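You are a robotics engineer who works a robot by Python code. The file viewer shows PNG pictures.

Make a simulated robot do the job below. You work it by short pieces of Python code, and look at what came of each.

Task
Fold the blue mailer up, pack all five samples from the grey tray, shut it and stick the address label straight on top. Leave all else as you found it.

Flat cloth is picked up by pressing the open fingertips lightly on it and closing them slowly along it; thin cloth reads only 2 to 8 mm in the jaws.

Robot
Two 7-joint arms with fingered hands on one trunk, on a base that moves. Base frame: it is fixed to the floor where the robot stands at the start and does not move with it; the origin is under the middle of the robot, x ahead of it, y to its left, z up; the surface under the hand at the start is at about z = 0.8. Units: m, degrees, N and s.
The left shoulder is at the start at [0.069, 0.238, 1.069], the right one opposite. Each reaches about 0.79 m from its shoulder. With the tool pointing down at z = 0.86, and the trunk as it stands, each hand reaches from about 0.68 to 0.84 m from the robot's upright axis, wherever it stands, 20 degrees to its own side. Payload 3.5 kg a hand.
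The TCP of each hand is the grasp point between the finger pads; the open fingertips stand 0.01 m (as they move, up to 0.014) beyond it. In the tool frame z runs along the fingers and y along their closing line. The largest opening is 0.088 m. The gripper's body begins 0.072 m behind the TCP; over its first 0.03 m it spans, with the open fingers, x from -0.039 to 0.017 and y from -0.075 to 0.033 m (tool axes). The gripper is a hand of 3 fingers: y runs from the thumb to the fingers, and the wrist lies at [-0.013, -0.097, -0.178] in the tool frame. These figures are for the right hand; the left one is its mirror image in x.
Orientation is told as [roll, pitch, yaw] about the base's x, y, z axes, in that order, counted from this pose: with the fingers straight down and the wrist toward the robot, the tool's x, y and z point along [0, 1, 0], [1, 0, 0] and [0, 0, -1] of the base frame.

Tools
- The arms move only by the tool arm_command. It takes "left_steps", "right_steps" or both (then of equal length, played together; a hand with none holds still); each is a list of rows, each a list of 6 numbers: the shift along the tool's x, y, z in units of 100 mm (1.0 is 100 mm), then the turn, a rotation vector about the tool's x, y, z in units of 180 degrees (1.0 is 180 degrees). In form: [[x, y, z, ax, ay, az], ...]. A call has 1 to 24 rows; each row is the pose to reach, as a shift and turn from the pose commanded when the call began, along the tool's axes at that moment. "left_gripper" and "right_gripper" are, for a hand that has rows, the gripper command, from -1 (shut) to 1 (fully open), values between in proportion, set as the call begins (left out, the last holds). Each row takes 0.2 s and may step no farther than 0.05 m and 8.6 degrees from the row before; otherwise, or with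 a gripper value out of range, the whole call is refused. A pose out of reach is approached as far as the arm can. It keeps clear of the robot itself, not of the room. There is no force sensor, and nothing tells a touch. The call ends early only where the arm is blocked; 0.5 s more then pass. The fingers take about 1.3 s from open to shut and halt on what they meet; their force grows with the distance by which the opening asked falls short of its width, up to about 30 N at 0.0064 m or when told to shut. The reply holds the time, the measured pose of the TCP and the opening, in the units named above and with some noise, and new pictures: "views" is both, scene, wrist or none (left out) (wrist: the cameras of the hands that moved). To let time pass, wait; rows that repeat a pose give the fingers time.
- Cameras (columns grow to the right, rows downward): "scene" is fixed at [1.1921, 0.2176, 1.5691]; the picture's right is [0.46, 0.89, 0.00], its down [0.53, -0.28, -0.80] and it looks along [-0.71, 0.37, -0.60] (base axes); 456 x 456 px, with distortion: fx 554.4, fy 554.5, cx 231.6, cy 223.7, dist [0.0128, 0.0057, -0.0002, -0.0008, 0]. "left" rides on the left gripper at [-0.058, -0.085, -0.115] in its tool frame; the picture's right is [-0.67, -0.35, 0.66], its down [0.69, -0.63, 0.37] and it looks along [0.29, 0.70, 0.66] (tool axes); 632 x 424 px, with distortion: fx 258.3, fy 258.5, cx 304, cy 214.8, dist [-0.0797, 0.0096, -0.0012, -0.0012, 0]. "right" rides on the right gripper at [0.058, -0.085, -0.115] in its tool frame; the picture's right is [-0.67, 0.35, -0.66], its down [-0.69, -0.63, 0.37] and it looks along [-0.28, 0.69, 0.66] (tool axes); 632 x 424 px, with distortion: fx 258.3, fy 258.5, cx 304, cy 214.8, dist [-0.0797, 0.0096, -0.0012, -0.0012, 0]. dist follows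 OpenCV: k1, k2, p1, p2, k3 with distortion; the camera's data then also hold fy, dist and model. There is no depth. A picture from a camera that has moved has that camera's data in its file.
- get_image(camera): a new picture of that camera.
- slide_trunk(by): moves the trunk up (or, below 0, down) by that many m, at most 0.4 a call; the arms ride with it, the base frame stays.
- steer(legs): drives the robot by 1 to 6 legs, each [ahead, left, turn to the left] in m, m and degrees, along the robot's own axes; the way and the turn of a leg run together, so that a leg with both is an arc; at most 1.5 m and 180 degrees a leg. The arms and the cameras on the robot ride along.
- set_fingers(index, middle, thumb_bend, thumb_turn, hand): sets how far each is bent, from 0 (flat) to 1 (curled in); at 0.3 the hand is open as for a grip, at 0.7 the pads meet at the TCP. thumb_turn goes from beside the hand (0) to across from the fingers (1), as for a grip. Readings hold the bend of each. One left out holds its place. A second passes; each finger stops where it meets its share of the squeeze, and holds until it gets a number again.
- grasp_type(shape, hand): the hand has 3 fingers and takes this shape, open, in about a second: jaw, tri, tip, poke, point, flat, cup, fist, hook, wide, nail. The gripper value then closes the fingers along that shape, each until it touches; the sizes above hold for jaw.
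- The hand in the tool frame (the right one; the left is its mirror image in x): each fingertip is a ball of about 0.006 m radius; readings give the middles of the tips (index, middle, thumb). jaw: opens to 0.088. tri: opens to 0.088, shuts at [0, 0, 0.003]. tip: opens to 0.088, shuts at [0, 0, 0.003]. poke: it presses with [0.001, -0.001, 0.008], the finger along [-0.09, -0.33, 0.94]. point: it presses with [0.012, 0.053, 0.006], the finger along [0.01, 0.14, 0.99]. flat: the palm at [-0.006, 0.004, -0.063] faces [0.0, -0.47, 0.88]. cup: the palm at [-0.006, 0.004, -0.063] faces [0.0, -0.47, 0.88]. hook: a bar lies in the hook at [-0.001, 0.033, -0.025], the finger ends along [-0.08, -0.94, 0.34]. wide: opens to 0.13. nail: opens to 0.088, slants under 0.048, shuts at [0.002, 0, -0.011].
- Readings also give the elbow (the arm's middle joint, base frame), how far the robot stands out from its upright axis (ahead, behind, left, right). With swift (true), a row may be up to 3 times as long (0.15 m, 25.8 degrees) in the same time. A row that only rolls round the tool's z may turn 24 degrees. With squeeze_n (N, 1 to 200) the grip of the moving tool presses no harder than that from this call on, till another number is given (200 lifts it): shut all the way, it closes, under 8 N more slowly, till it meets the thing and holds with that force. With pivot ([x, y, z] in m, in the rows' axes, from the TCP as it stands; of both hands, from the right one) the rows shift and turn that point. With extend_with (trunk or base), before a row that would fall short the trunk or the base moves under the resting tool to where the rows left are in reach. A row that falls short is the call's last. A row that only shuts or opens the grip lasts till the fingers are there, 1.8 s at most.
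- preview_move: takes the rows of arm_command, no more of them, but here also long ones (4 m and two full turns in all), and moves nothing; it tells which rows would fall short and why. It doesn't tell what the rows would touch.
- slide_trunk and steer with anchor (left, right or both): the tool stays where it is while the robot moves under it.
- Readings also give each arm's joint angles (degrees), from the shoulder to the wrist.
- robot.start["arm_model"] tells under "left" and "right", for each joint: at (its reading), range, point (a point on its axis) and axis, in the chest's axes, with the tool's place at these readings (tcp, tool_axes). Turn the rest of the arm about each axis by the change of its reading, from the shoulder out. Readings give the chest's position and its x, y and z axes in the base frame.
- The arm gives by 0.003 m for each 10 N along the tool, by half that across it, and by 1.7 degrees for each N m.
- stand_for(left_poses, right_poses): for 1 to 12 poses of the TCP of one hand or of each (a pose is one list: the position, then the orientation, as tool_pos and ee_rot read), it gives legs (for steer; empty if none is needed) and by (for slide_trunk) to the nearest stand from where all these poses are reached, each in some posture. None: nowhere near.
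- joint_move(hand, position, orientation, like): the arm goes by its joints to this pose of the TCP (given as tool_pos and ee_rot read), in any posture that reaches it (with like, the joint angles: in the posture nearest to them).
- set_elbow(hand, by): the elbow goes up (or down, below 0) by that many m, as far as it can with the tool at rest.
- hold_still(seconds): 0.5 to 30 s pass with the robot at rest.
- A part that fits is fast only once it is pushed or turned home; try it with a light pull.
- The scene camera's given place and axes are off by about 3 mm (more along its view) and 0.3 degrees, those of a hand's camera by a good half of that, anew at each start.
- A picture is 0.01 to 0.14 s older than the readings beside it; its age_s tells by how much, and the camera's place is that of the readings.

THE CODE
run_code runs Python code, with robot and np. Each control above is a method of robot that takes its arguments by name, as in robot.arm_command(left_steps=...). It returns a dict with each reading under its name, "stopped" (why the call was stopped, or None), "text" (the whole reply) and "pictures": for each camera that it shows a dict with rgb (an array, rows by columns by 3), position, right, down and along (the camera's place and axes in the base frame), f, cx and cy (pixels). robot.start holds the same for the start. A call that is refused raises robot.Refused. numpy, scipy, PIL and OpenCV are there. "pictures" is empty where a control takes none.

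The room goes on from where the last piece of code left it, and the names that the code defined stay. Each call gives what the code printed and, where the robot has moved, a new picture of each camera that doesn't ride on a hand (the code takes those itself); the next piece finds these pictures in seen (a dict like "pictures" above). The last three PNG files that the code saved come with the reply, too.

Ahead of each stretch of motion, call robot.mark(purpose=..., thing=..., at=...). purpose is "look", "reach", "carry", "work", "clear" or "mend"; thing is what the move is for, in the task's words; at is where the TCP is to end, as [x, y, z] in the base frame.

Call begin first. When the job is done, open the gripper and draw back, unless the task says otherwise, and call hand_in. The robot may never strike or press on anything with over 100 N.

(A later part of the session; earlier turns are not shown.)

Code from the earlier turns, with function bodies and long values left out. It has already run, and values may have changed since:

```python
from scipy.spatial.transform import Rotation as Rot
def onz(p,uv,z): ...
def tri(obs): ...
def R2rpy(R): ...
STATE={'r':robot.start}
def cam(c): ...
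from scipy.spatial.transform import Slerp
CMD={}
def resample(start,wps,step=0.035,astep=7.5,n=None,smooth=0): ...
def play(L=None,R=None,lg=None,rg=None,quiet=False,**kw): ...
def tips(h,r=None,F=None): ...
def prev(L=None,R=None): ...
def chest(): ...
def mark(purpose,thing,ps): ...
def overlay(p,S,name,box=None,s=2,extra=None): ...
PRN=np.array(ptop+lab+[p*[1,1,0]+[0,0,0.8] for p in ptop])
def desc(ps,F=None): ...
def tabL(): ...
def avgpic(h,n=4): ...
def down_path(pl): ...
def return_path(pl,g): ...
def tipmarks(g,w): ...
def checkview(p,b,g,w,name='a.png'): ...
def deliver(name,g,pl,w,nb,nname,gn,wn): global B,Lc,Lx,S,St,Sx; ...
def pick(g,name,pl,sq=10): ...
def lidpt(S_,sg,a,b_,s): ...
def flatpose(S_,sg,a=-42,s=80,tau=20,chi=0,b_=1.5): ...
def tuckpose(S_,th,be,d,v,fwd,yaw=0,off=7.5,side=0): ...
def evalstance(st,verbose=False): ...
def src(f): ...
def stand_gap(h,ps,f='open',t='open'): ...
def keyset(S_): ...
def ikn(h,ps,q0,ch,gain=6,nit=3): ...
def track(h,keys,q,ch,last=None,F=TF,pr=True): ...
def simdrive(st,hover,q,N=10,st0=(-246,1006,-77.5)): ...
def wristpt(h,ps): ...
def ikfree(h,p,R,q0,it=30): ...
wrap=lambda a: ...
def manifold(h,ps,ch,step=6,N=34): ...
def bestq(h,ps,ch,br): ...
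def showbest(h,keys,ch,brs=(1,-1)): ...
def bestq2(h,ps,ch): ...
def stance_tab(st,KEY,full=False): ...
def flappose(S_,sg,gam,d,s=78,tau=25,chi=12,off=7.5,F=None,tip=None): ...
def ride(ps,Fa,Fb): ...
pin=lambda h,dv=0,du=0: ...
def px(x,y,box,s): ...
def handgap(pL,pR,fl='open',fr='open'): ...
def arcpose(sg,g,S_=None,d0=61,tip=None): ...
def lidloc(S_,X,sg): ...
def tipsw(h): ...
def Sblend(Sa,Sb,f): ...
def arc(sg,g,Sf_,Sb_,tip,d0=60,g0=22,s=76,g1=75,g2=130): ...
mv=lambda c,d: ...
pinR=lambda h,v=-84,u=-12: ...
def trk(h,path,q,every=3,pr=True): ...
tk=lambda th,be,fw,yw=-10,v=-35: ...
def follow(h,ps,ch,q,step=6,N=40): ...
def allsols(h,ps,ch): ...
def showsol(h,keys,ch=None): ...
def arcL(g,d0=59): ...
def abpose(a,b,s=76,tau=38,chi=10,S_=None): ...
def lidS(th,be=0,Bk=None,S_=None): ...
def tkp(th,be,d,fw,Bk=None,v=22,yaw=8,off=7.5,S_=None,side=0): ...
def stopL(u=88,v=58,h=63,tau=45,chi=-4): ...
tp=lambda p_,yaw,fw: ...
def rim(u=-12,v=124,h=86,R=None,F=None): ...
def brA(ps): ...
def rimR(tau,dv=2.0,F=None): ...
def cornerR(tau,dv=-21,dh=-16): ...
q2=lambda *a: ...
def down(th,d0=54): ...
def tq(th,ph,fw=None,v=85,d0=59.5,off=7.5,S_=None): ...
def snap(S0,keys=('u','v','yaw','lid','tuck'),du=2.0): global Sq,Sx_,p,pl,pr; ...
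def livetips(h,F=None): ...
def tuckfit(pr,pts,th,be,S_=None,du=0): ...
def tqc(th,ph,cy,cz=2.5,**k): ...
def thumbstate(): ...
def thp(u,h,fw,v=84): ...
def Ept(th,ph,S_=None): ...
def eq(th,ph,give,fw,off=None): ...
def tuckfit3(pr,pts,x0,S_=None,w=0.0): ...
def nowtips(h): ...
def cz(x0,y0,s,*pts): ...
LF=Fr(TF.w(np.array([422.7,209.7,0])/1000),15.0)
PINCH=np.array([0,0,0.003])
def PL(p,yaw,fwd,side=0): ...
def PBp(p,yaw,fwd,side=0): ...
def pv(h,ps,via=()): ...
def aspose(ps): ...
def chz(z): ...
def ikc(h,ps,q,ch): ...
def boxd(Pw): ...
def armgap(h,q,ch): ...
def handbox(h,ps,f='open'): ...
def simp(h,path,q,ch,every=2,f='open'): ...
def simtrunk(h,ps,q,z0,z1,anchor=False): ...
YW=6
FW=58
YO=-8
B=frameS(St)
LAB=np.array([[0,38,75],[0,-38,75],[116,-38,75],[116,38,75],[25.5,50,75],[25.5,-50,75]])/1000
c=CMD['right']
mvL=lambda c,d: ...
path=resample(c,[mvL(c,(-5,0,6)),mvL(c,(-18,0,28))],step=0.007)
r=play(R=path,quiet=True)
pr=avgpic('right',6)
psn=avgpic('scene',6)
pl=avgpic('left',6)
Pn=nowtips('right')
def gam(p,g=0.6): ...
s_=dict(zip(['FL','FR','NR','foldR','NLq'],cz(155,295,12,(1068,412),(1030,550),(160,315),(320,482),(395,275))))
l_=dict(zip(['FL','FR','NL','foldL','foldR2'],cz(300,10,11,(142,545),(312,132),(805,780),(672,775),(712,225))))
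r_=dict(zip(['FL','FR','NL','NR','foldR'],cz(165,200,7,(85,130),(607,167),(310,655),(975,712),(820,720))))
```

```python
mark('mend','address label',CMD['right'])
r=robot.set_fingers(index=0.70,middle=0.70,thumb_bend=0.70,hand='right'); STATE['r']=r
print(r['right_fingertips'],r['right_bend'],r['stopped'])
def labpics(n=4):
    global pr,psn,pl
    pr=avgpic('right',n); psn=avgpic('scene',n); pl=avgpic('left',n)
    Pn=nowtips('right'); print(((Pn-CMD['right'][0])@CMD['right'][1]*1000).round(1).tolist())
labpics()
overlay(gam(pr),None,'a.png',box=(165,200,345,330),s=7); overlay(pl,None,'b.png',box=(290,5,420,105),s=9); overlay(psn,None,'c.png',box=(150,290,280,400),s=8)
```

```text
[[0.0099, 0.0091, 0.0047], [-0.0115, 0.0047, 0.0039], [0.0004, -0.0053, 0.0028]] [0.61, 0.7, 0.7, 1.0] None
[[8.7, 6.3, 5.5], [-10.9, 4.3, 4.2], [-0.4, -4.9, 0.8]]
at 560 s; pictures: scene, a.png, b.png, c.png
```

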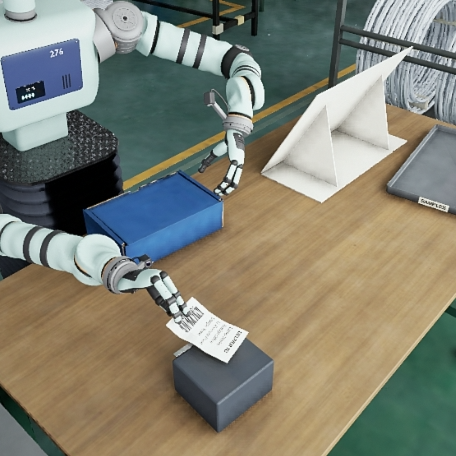

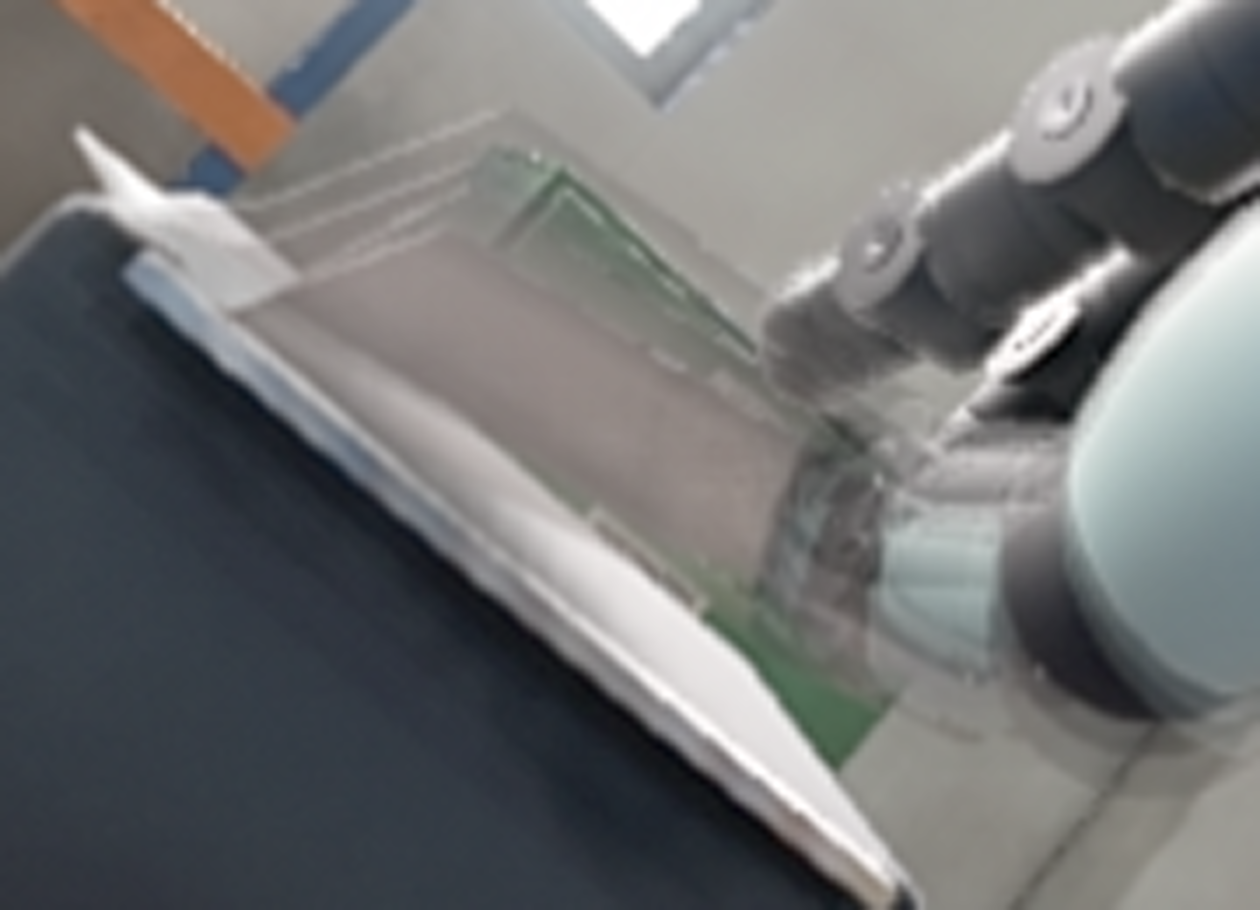

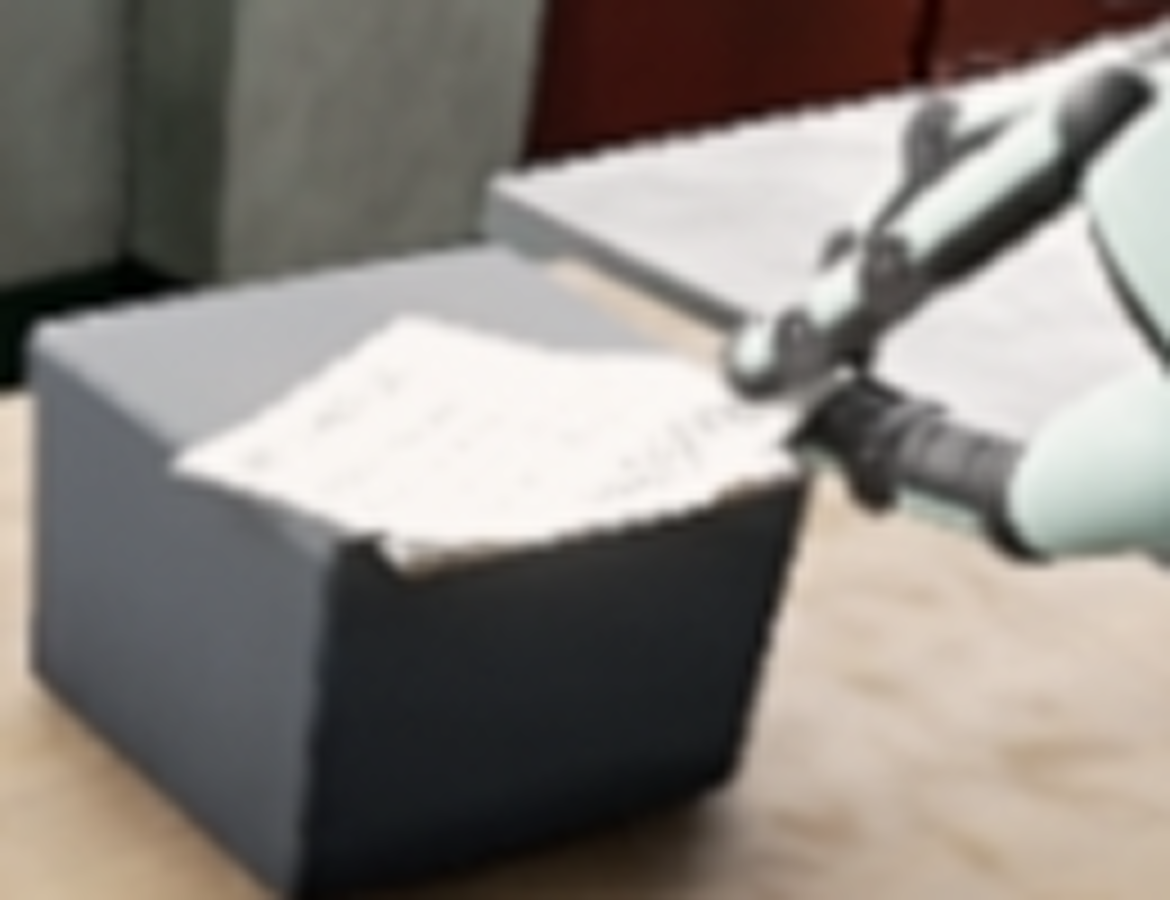

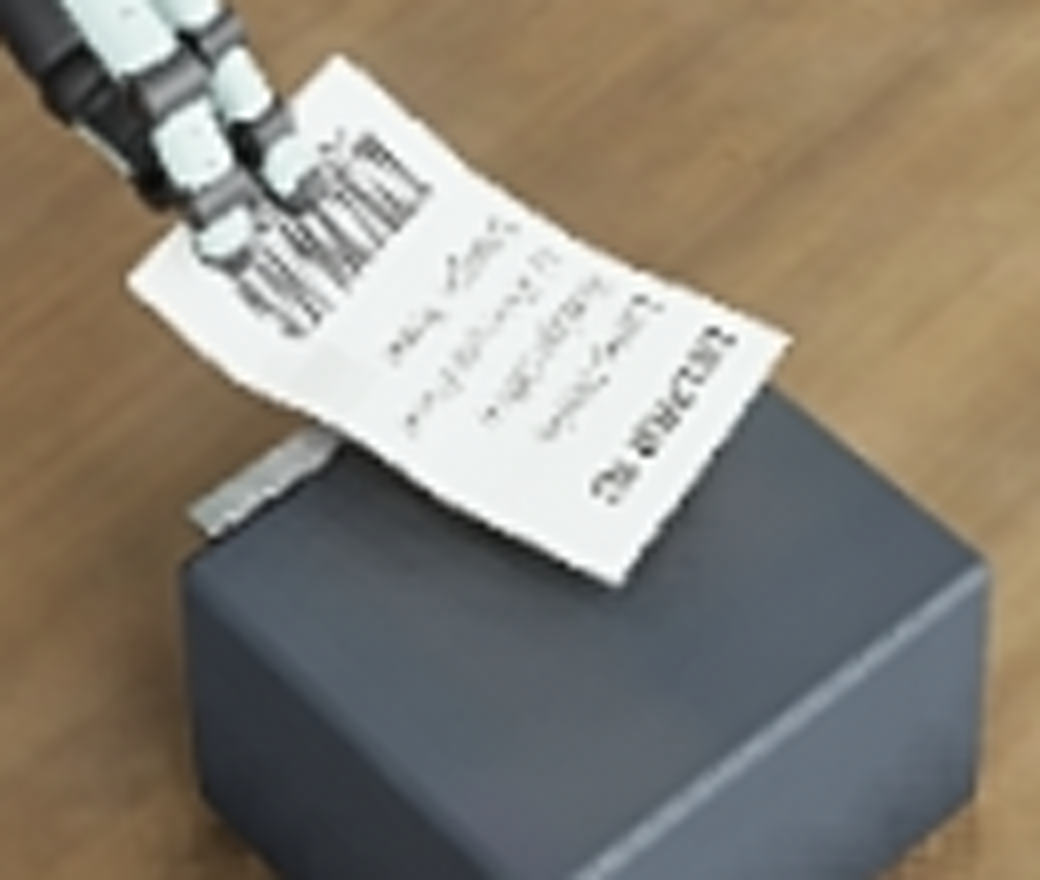

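```python
a1=cam('right'); a2=cam('right'); print(np.abs(a1['rgb'].astype(float)-a2['rgb']).mean())
labpics(5)
overlay(gam(pr),None,'a.png',box=(165,200,345,330),s=7); overlay(pl,None,'b.png',box=(290,5,420,105),s=9); overlay(psn,None,'c.png',box=(150,290,280,400),s=8)
```

```text
7.417913084149351
[[8.7, 6.3, 5.5], [-10.9, 4.3, 4.2], [-0.4, -4.9, 0.8]]
at 560 s; pictures: scene, a.png, b.png, c.png
```

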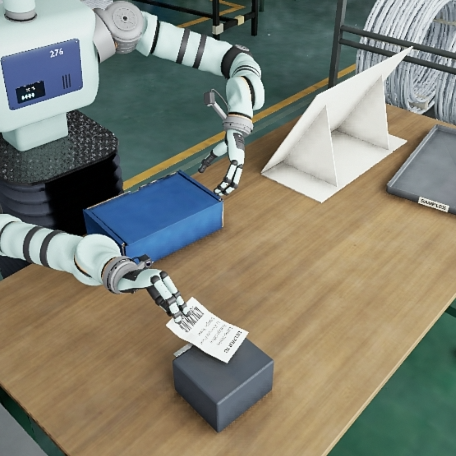

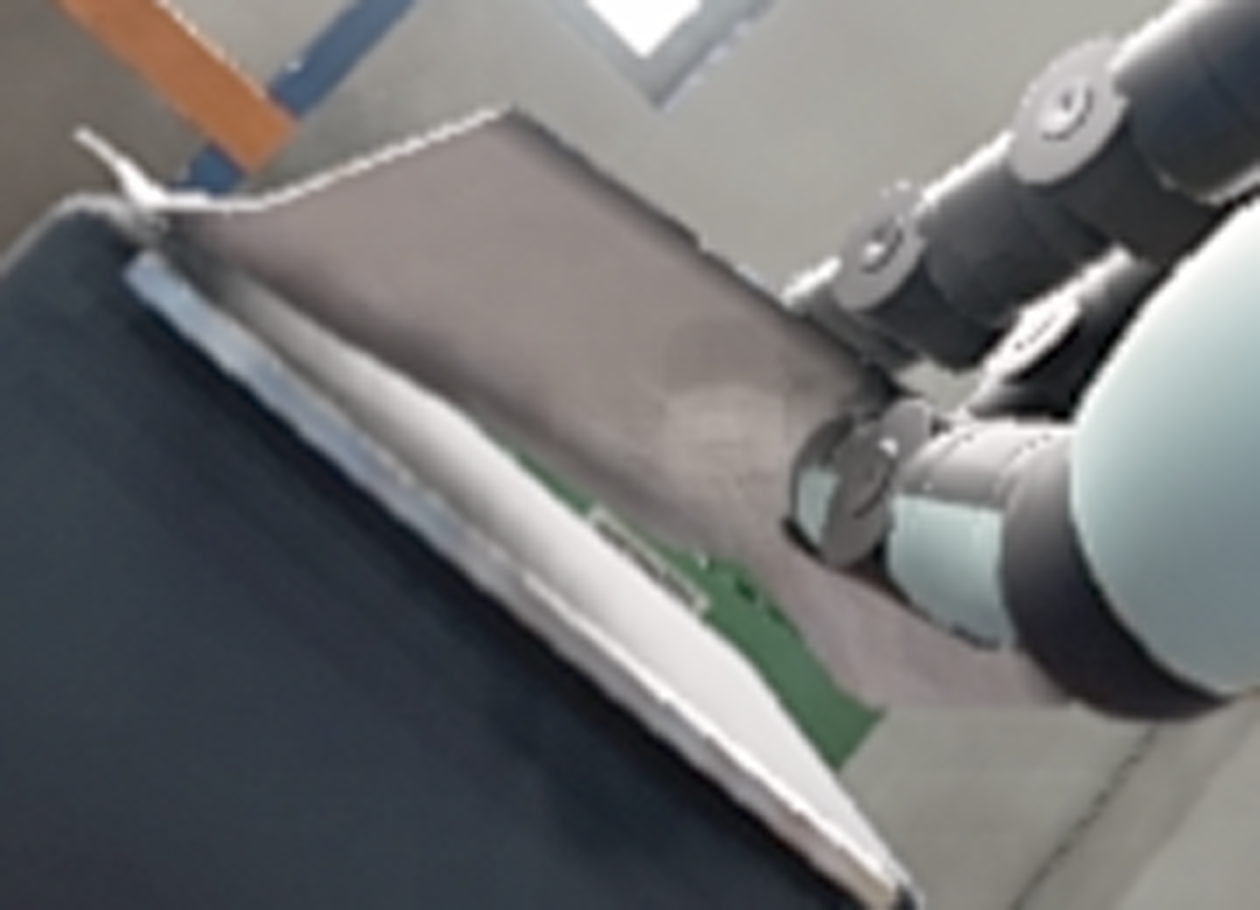

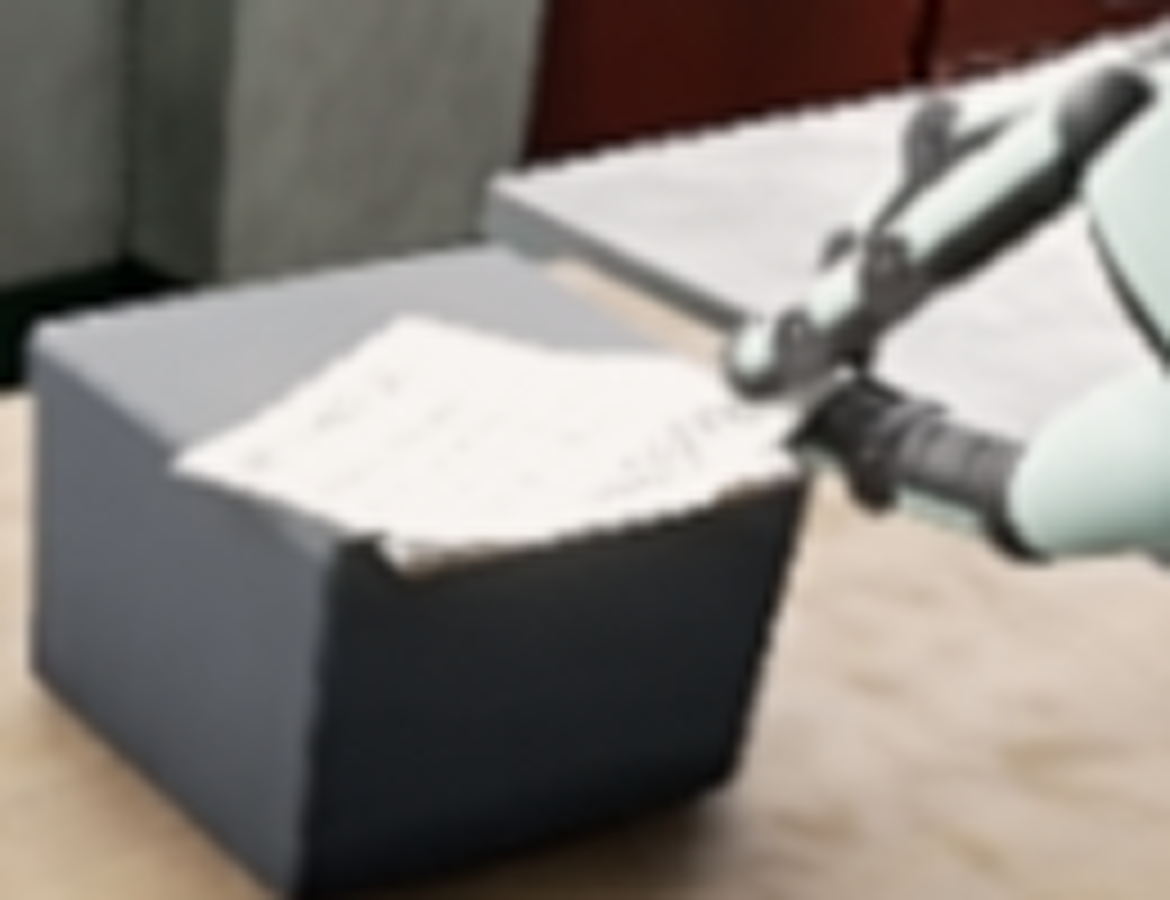

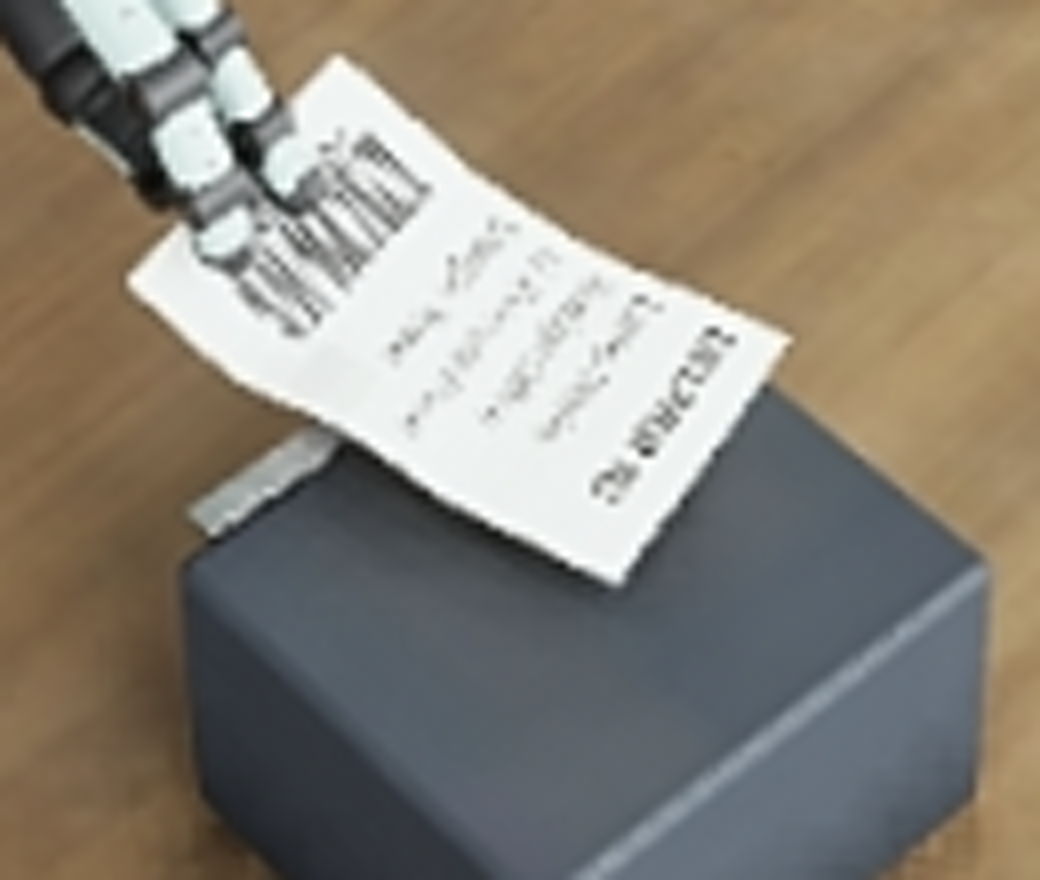

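```python
s_=dict(zip(['NL','NR','FR','FL'],cz(150,290,8,(338,53),(127,280),(620,587),(792,340))))
l_=dict(zip(['FL','FR','NL'],cz(290,5,9,(170,467),(402,316),(805,468))))
r_=dict(zip(['FL','NL'],cz(165,200,7,(76,130),(513,107))))
def tric(F=LF):
    out={}
    for k in ['NL','NR','FR','FL']:
        obs=[(p_,d[k]) for p_,d in ((psn,s_),(pl,l_),(pr,r_)) if k in d]
        if len(obs)>1: X,e=tri(obs); out[k]=X; print(k,(F.l(X)*1000).round(1),e)
    return out
Cn=tric(); print((LF.l(nowtips('right'))*1000).round(1))
for z in (0.90,0.905,0.91): print((LF.l(onz(psn,s_['NR'],z))*1000).round(1),np.linalg.norm(onz(psn,s_['NR'],z)-Cn['NL']).round(4))
```

```text
NL [-33.6  30.2 106.3] [array([-3.5, -0.9]), array([-6.7,  2.7]), array([ 9.3, -0.5])]
FR [101.   -2.7  80.6] [array([-0.,  0.]), array([-0., -0.])]
FL [73.9 68.3 74.3] [array([-0.4,  0.2]), array([-0.2, -0.2]), array([-0.4, -0.4])]
[[ 1.00e-01  2.00e-01  1.09e+02]
 [-0.00e+00 -1.95e+01  1.08e+02]
 [-8.90e+00 -9.90e+00  1.02e+02]]
[-11.4 -35.  100. ] 0.0692
[ -7.5 -37.5 105. ] 0.0726
[ -3.5 -40.  110. ] 0.0765
at 560 s; pictures: scene
```

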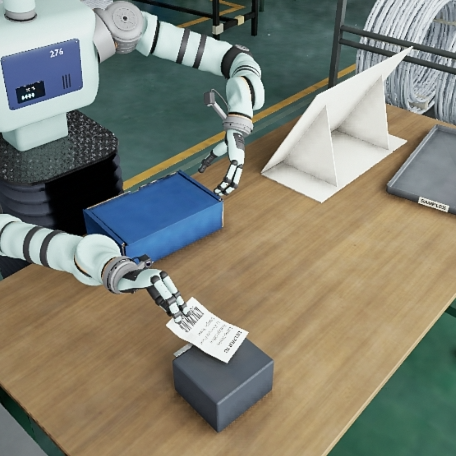

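```python
c=CMD['right']
path=resample(c,[mvL(c,(0,0,70))],step=0.009)
mark('carry','address label',PBp((-45,YO,93),YW,FW))
r=play(R=path,quiet=True); print(r['stopped'],r['right_fingertips'],r['right_bend'],r['right_joint angles'])
labpics(2); labpics(4)
overlay(gam(pr),None,'a.png',box=(145,170,385,400),s=4); overlay(pl,None,'b.png',box=(290,0,440,105),s=8); overlay(psn,None,'c.png',box=(140,260,280,390),s=7)
```

```text
None [[0.0092, 0.0072, 0.0053], [-0.0115, 0.0047, 0.0039], [-0.0002, -0.0029, 0.0008]] [0.63, 0.7, 0.72, 1.0] [56.0, 24.8, -26.4, 70.1, -27.9, -29.8, 80.4]
[[8.7, 6.3, 5.5], [-10.9, 4.3, 4.2], [0.2, -3.4, 1.4]]
[[8.7, 6.3, 5.5], [-10.9, 4.3, 4.2], [0.2, -3.4, 1.4]]
at 563 s; pictures: scene, a.png, b.png, c.png
```

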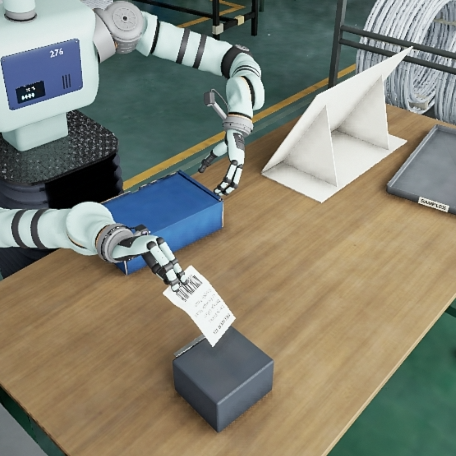

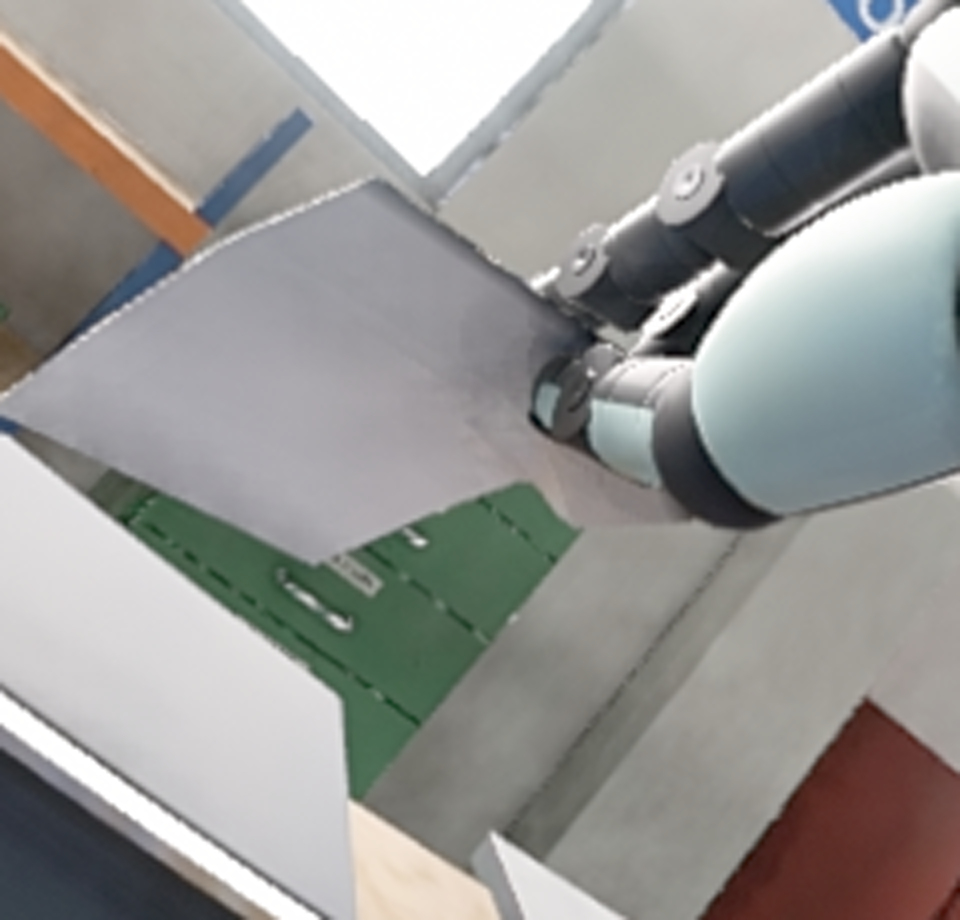

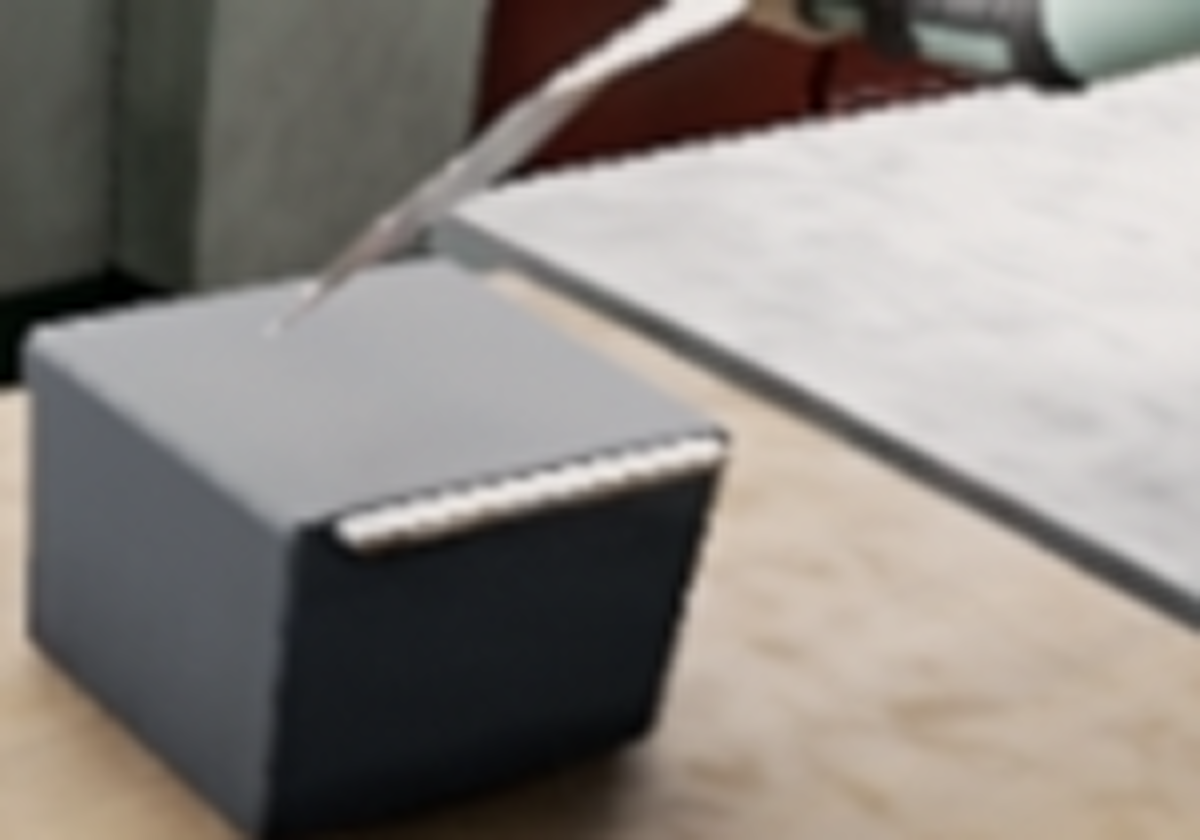

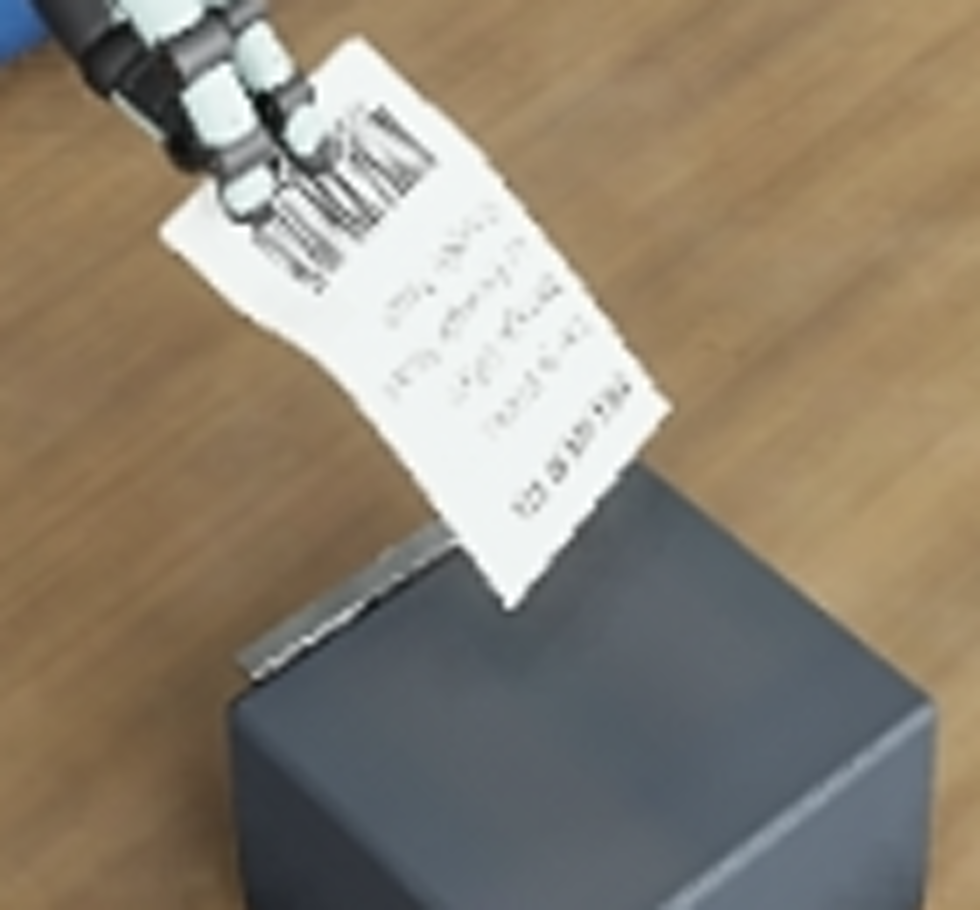

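```python
overlay(gam(pr),None,'a.png',box=(125,200,335,330),s=6)
def subcorner(p,a,b,c,w=2.5):
    # corner b from edges a-b and b-c (pixels), refined by the gradient peak across each edge
    from scipy.ndimage import map_coordinates
    G=p['rgbf'].mean(2); Ls=[]
    for e in (a,c):
        e=np.array(e,float); bb=np.array(b,float); d=(e-bb)/np.linalg.norm(e-bb); n=np.array([-d[1],d[0]]); P_=[]
        for t in np.linspace(2.5,np.linalg.norm(e-bb),14):
            s=np.linspace(-w,w,41); Q=bb+t*d+s[:,None]*n; g=np.abs(np.gradient(map_coordinates(G,[Q[:,1],Q[:,0]],order=3))); g=g**3
            P_.append(bb+t*d+n*(g@s/g.sum()))
        P_=np.array(P_); m=P_.mean(0); v=np.linalg.svd(P_-m)[2][0]; Ls.append((m,v))
    t=np.linalg.solve(np.c_[Ls[0][1],-Ls[1][1]],Ls[1][0]-Ls[0][0]); return Ls[0][0]+t[0]*Ls[0][1]
s_=dict(zip(['NL','NR','FR','FL'],cz(140,260,7,(357,35),(160,233),(510,610),(672,407))))
l_=dict(zip(['FL'],cz(290,0,8,(268,338))))
r_=dict(zip(['NL','FR','FL'],cz(145,170,4,(375,178),(315,565),(-10,413))))
Cn=tric()
e=Cn['FL']-Cn['FR']; print(np.linalg.norm(e),np.degrees(np.arctan2(-(LF.R.T@e)[0],(LF.R.T@e)[1])),(LF.l(nowtips('right'))*1000).round(1))
```

```text
NL [-28.8  34.3 174.4] [array([-0.5,  0.7]), array([-0.5, -2.7])]
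FR [ 81.1 -15.  110.4] [array([-0.3,  0.2]), array([-0.3, -0.5])]
FL [ 54.7  55.5 101.5] [array([-1. ,  0.6]), array([-0.5,  0. ]), array([-0.3, -1.8])]
0.07581961685743453 20.565958570198006 [[ 1.00e-01  2.00e-01  1.79e+02]
 [-0.00e+00 -1.95e+01  1.78e+02]
 [-7.60e+00 -9.10e+00  1.73e+02]]
at 563 s; pictures: scene, a.png
```

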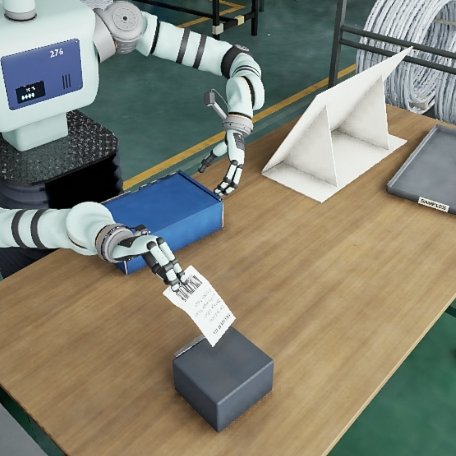

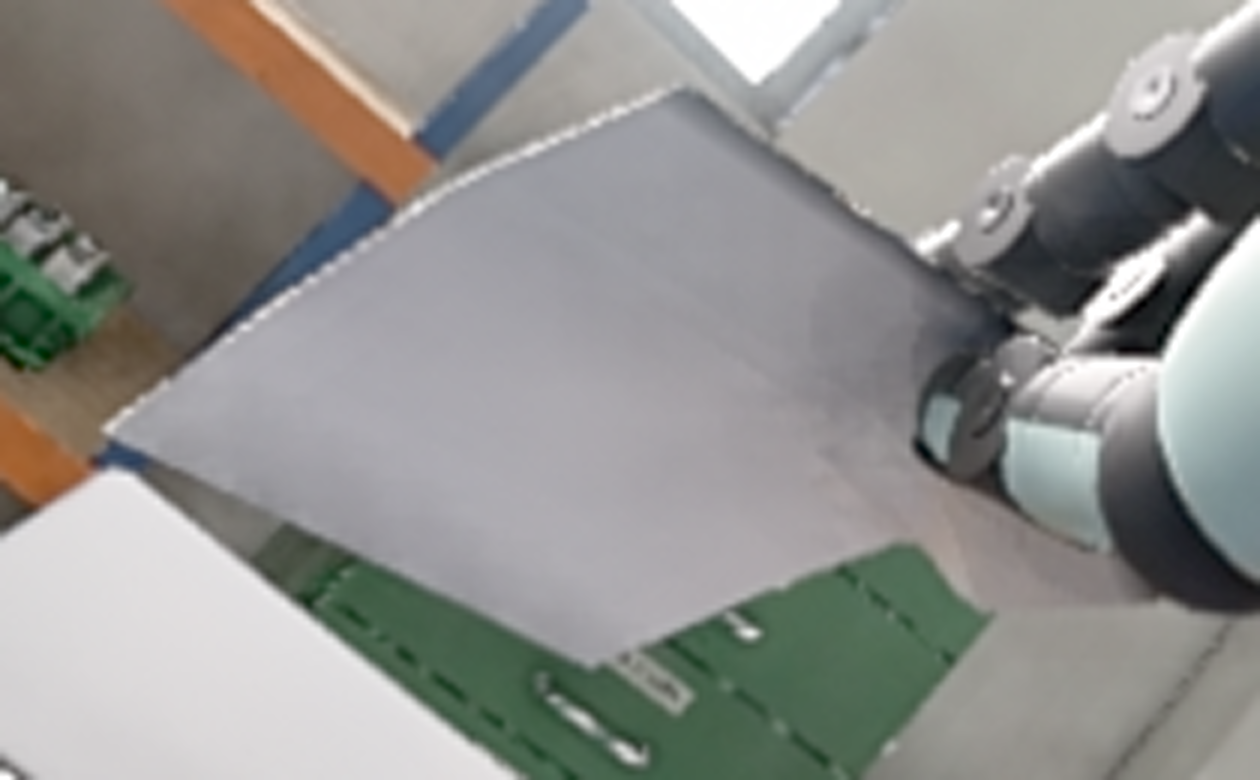

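```python
c=CMD['right']
LT={k:c[1].T@(X-c[0]) for k,X in Cn.items()}   # label corners in the tool frame
def labelpose(LT,far,slope):
    b=LT['FL']-LT['FR']; b/=np.linalg.norm(b); M=(LT['FL']+LT['FR'])/2
    a=M-PINCH; a-=b*(a@b); a/=np.linalg.norm(a)
    aw=B.R@np.array([np.cos(np.radians(slope)),0,-np.sin(np.radians(slope))]); bw=B.R[:,1]
    R_=np.c_[aw,bw,np.cross(aw,bw)]@np.c_[a,b,np.cross(a,b)].T
    return B.w(np.array(far)/1000)-R_@M,R_
b=Cn['FL']-Cn['FR']; b/=np.linalg.norm(b); a=(Cn['FL']+Cn['FR'])/2-(c[0]+c[1]@PINCH); a-=b*(a@b); print(np.linalg.norm(a),np.degrees(np.arcsin(-a[2]/np.linalg.norm(a))))
tgt=labelpose(LT,(63,0,98),40); print(desc(tgt),R2rpy(B.R.T@tgt[1]))
endp=(B.w(np.array([-39,-11,93])/1000)-tgt[1]@PINCH,tgt[1])
mid=((c[0]+tgt[0])/2+[0,0,0.018],Slerp([0,1],Rot.from_matrix([c[1],tgt[1]]))(0.5).as_matrix())
pC=resample(c,[mid,tgt],step=0.028,smooth=2); pD=resample(tgt,[endp],step=0.02)
q=simp('right',pC+pD,np.array(STATE['r']['right_joint angles']),chest(),2,'shut')
prev(R=pC); prev(R=pC+pD)
print([handgap(CMD['left'],p_,'open','shut') for p_ in (pC[-3],tgt,endp)])
```

```text
0.10374392972286763 40.85710187527468
([-19.0, -10.0, 166.0], [[0.25, 0.96, 0.12], [0.5, -0.23, 0.84], [0.83, -0.15, -0.53]]) [ 12.62592562 -56.82362801 -25.14556638]
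  0 [53, 24, -26, 77, -25, -37, 79]  (82, 102, [[-130, -344, 137], [103, -186, 190], [157, -179, 195]]) ('cam', 74)
  2 [47, 20, -26, 90, -24, -50, 77]  (69, 86, [[-155, -333, 108], [52, -153, 194], [106, -149, 198]]) ('wrist', 66)
  4 [42, 14, -27, 100, -26, -61, 77]  (52, 80, [[-181, -311, 83], [1, -120, 197], [56, -120, 202]]) ('wrist', 67)
  6 [37, 7, -30, 107, -31, -70, 77]  (35, 84, [[-209, -283, 63], [-49, -87, 199], [6, -90, 203]]) ('wrist', 68)
  8 [32, 1, -35, 111, -39, -77, 79]  (47, 97, [[-242, -256, 48], [-98, -54, 194], [-44, -61, 199]]) ('wrist', 65)
  10 [27, -5, -42, 112, -47, -84, 82]  (68, 116, [[-276, -231, 39], [-147, -22, 188], [-93, -31, 192]]) ('flange', 67)
  12 [22, -10, -50, 111, -56, -91, 87]  (77, 138, [[-310, -208, 36], [-195, 11, 182], [-141, -2, 186]]) ('flange', 73)
  14 [17, -11, -55, 109, -61, -94, 93]  (79, 129, [[-335, -205, 33], [-224, 27, 161], [-171, 13, 165]]) ('thtip', 55)
  16 [14, -9, -57, 106, -63, -94, 100]  (67, 100, [[-349, -218, 27], [-235, 27, 125], [-182, 12, 129]]) ('thtip', 19)
  17 [12, -8, -58, 104, -65, -95, 103]  (66, 87, [[-356, -224, 25], [-241, 26, 107], [-188, 12, 111]]) ('thtip', 1)
every row is in reach
right fingertips at the last pose, as now bent (base frame): [[0.233, 0.511, 0.969], [0.23, 0.491, 0.966], [0.224, 0.503, 0.962]]
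every row is in reach
right fingertips at the last pose, as now bent (base frame): [[0.211, 0.505, 0.897], [0.208, 0.485, 0.894], [0.202, 0.497, 0.89]]
[('thtip', 'cam', 111), ('thtip', 'th', 117), ('thtip', 'idx', 122)]
at 563 s; pictures: scene
```

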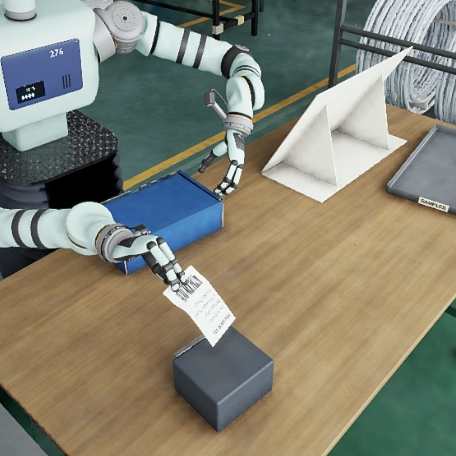

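```python
print(desc(CMD['right'],LF), STATE['r']['time'], len(pC))
mark('carry','address label',endp)
r=play(R=pC,quiet=True); print(r['stopped'],r['right_fingertips'],r['right_bend'],r['right_joint angles'],(B.l(np.array(r['right_elbow']))*1000).round(),r['chest position'])
labpics(2); labpics(5)
LP=np.array([CMD['right'][0]+CMD['right'][1]@x for x in LT.values()])
overlay(gam(pr),None,'a.png',s=2,extra=LP); overlay(pl,None,'b.png',s=2,extra=LP); overlay(psn,None,'c.png',box=(70,110,250,290),s=6,extra=LP)
```

```text
([-7.0, -9.0, 177.0], [[-0.1, 0.99, 0.0], [0.53, 0.06, 0.85], [0.84, 0.09, -0.53]]) 562.9 14
None [[0.0092, 0.0072, 0.0053], [-0.0115, 0.0047, 0.0039], [-0.0002, -0.0029, 0.0008]] [0.63, 0.7, 0.72, 1.0] [32.5, -3.6, -60.5, 111.3, -39.0, -116.7, 102.5] [-259. -225.   43.] [-0.1686, 0.3706, 1.1256]
[[8.9, 5.8, 6.1], [-11.4, 4.2, 4.5], [-0.2, -3.8, 2.0]]
[[8.9, 5.8, 6.1], [-11.4, 4.2, 4.5], [-0.2, -3.8, 2.0]]
at 567 s; pictures: scene, a.png, b.png, c.png
```

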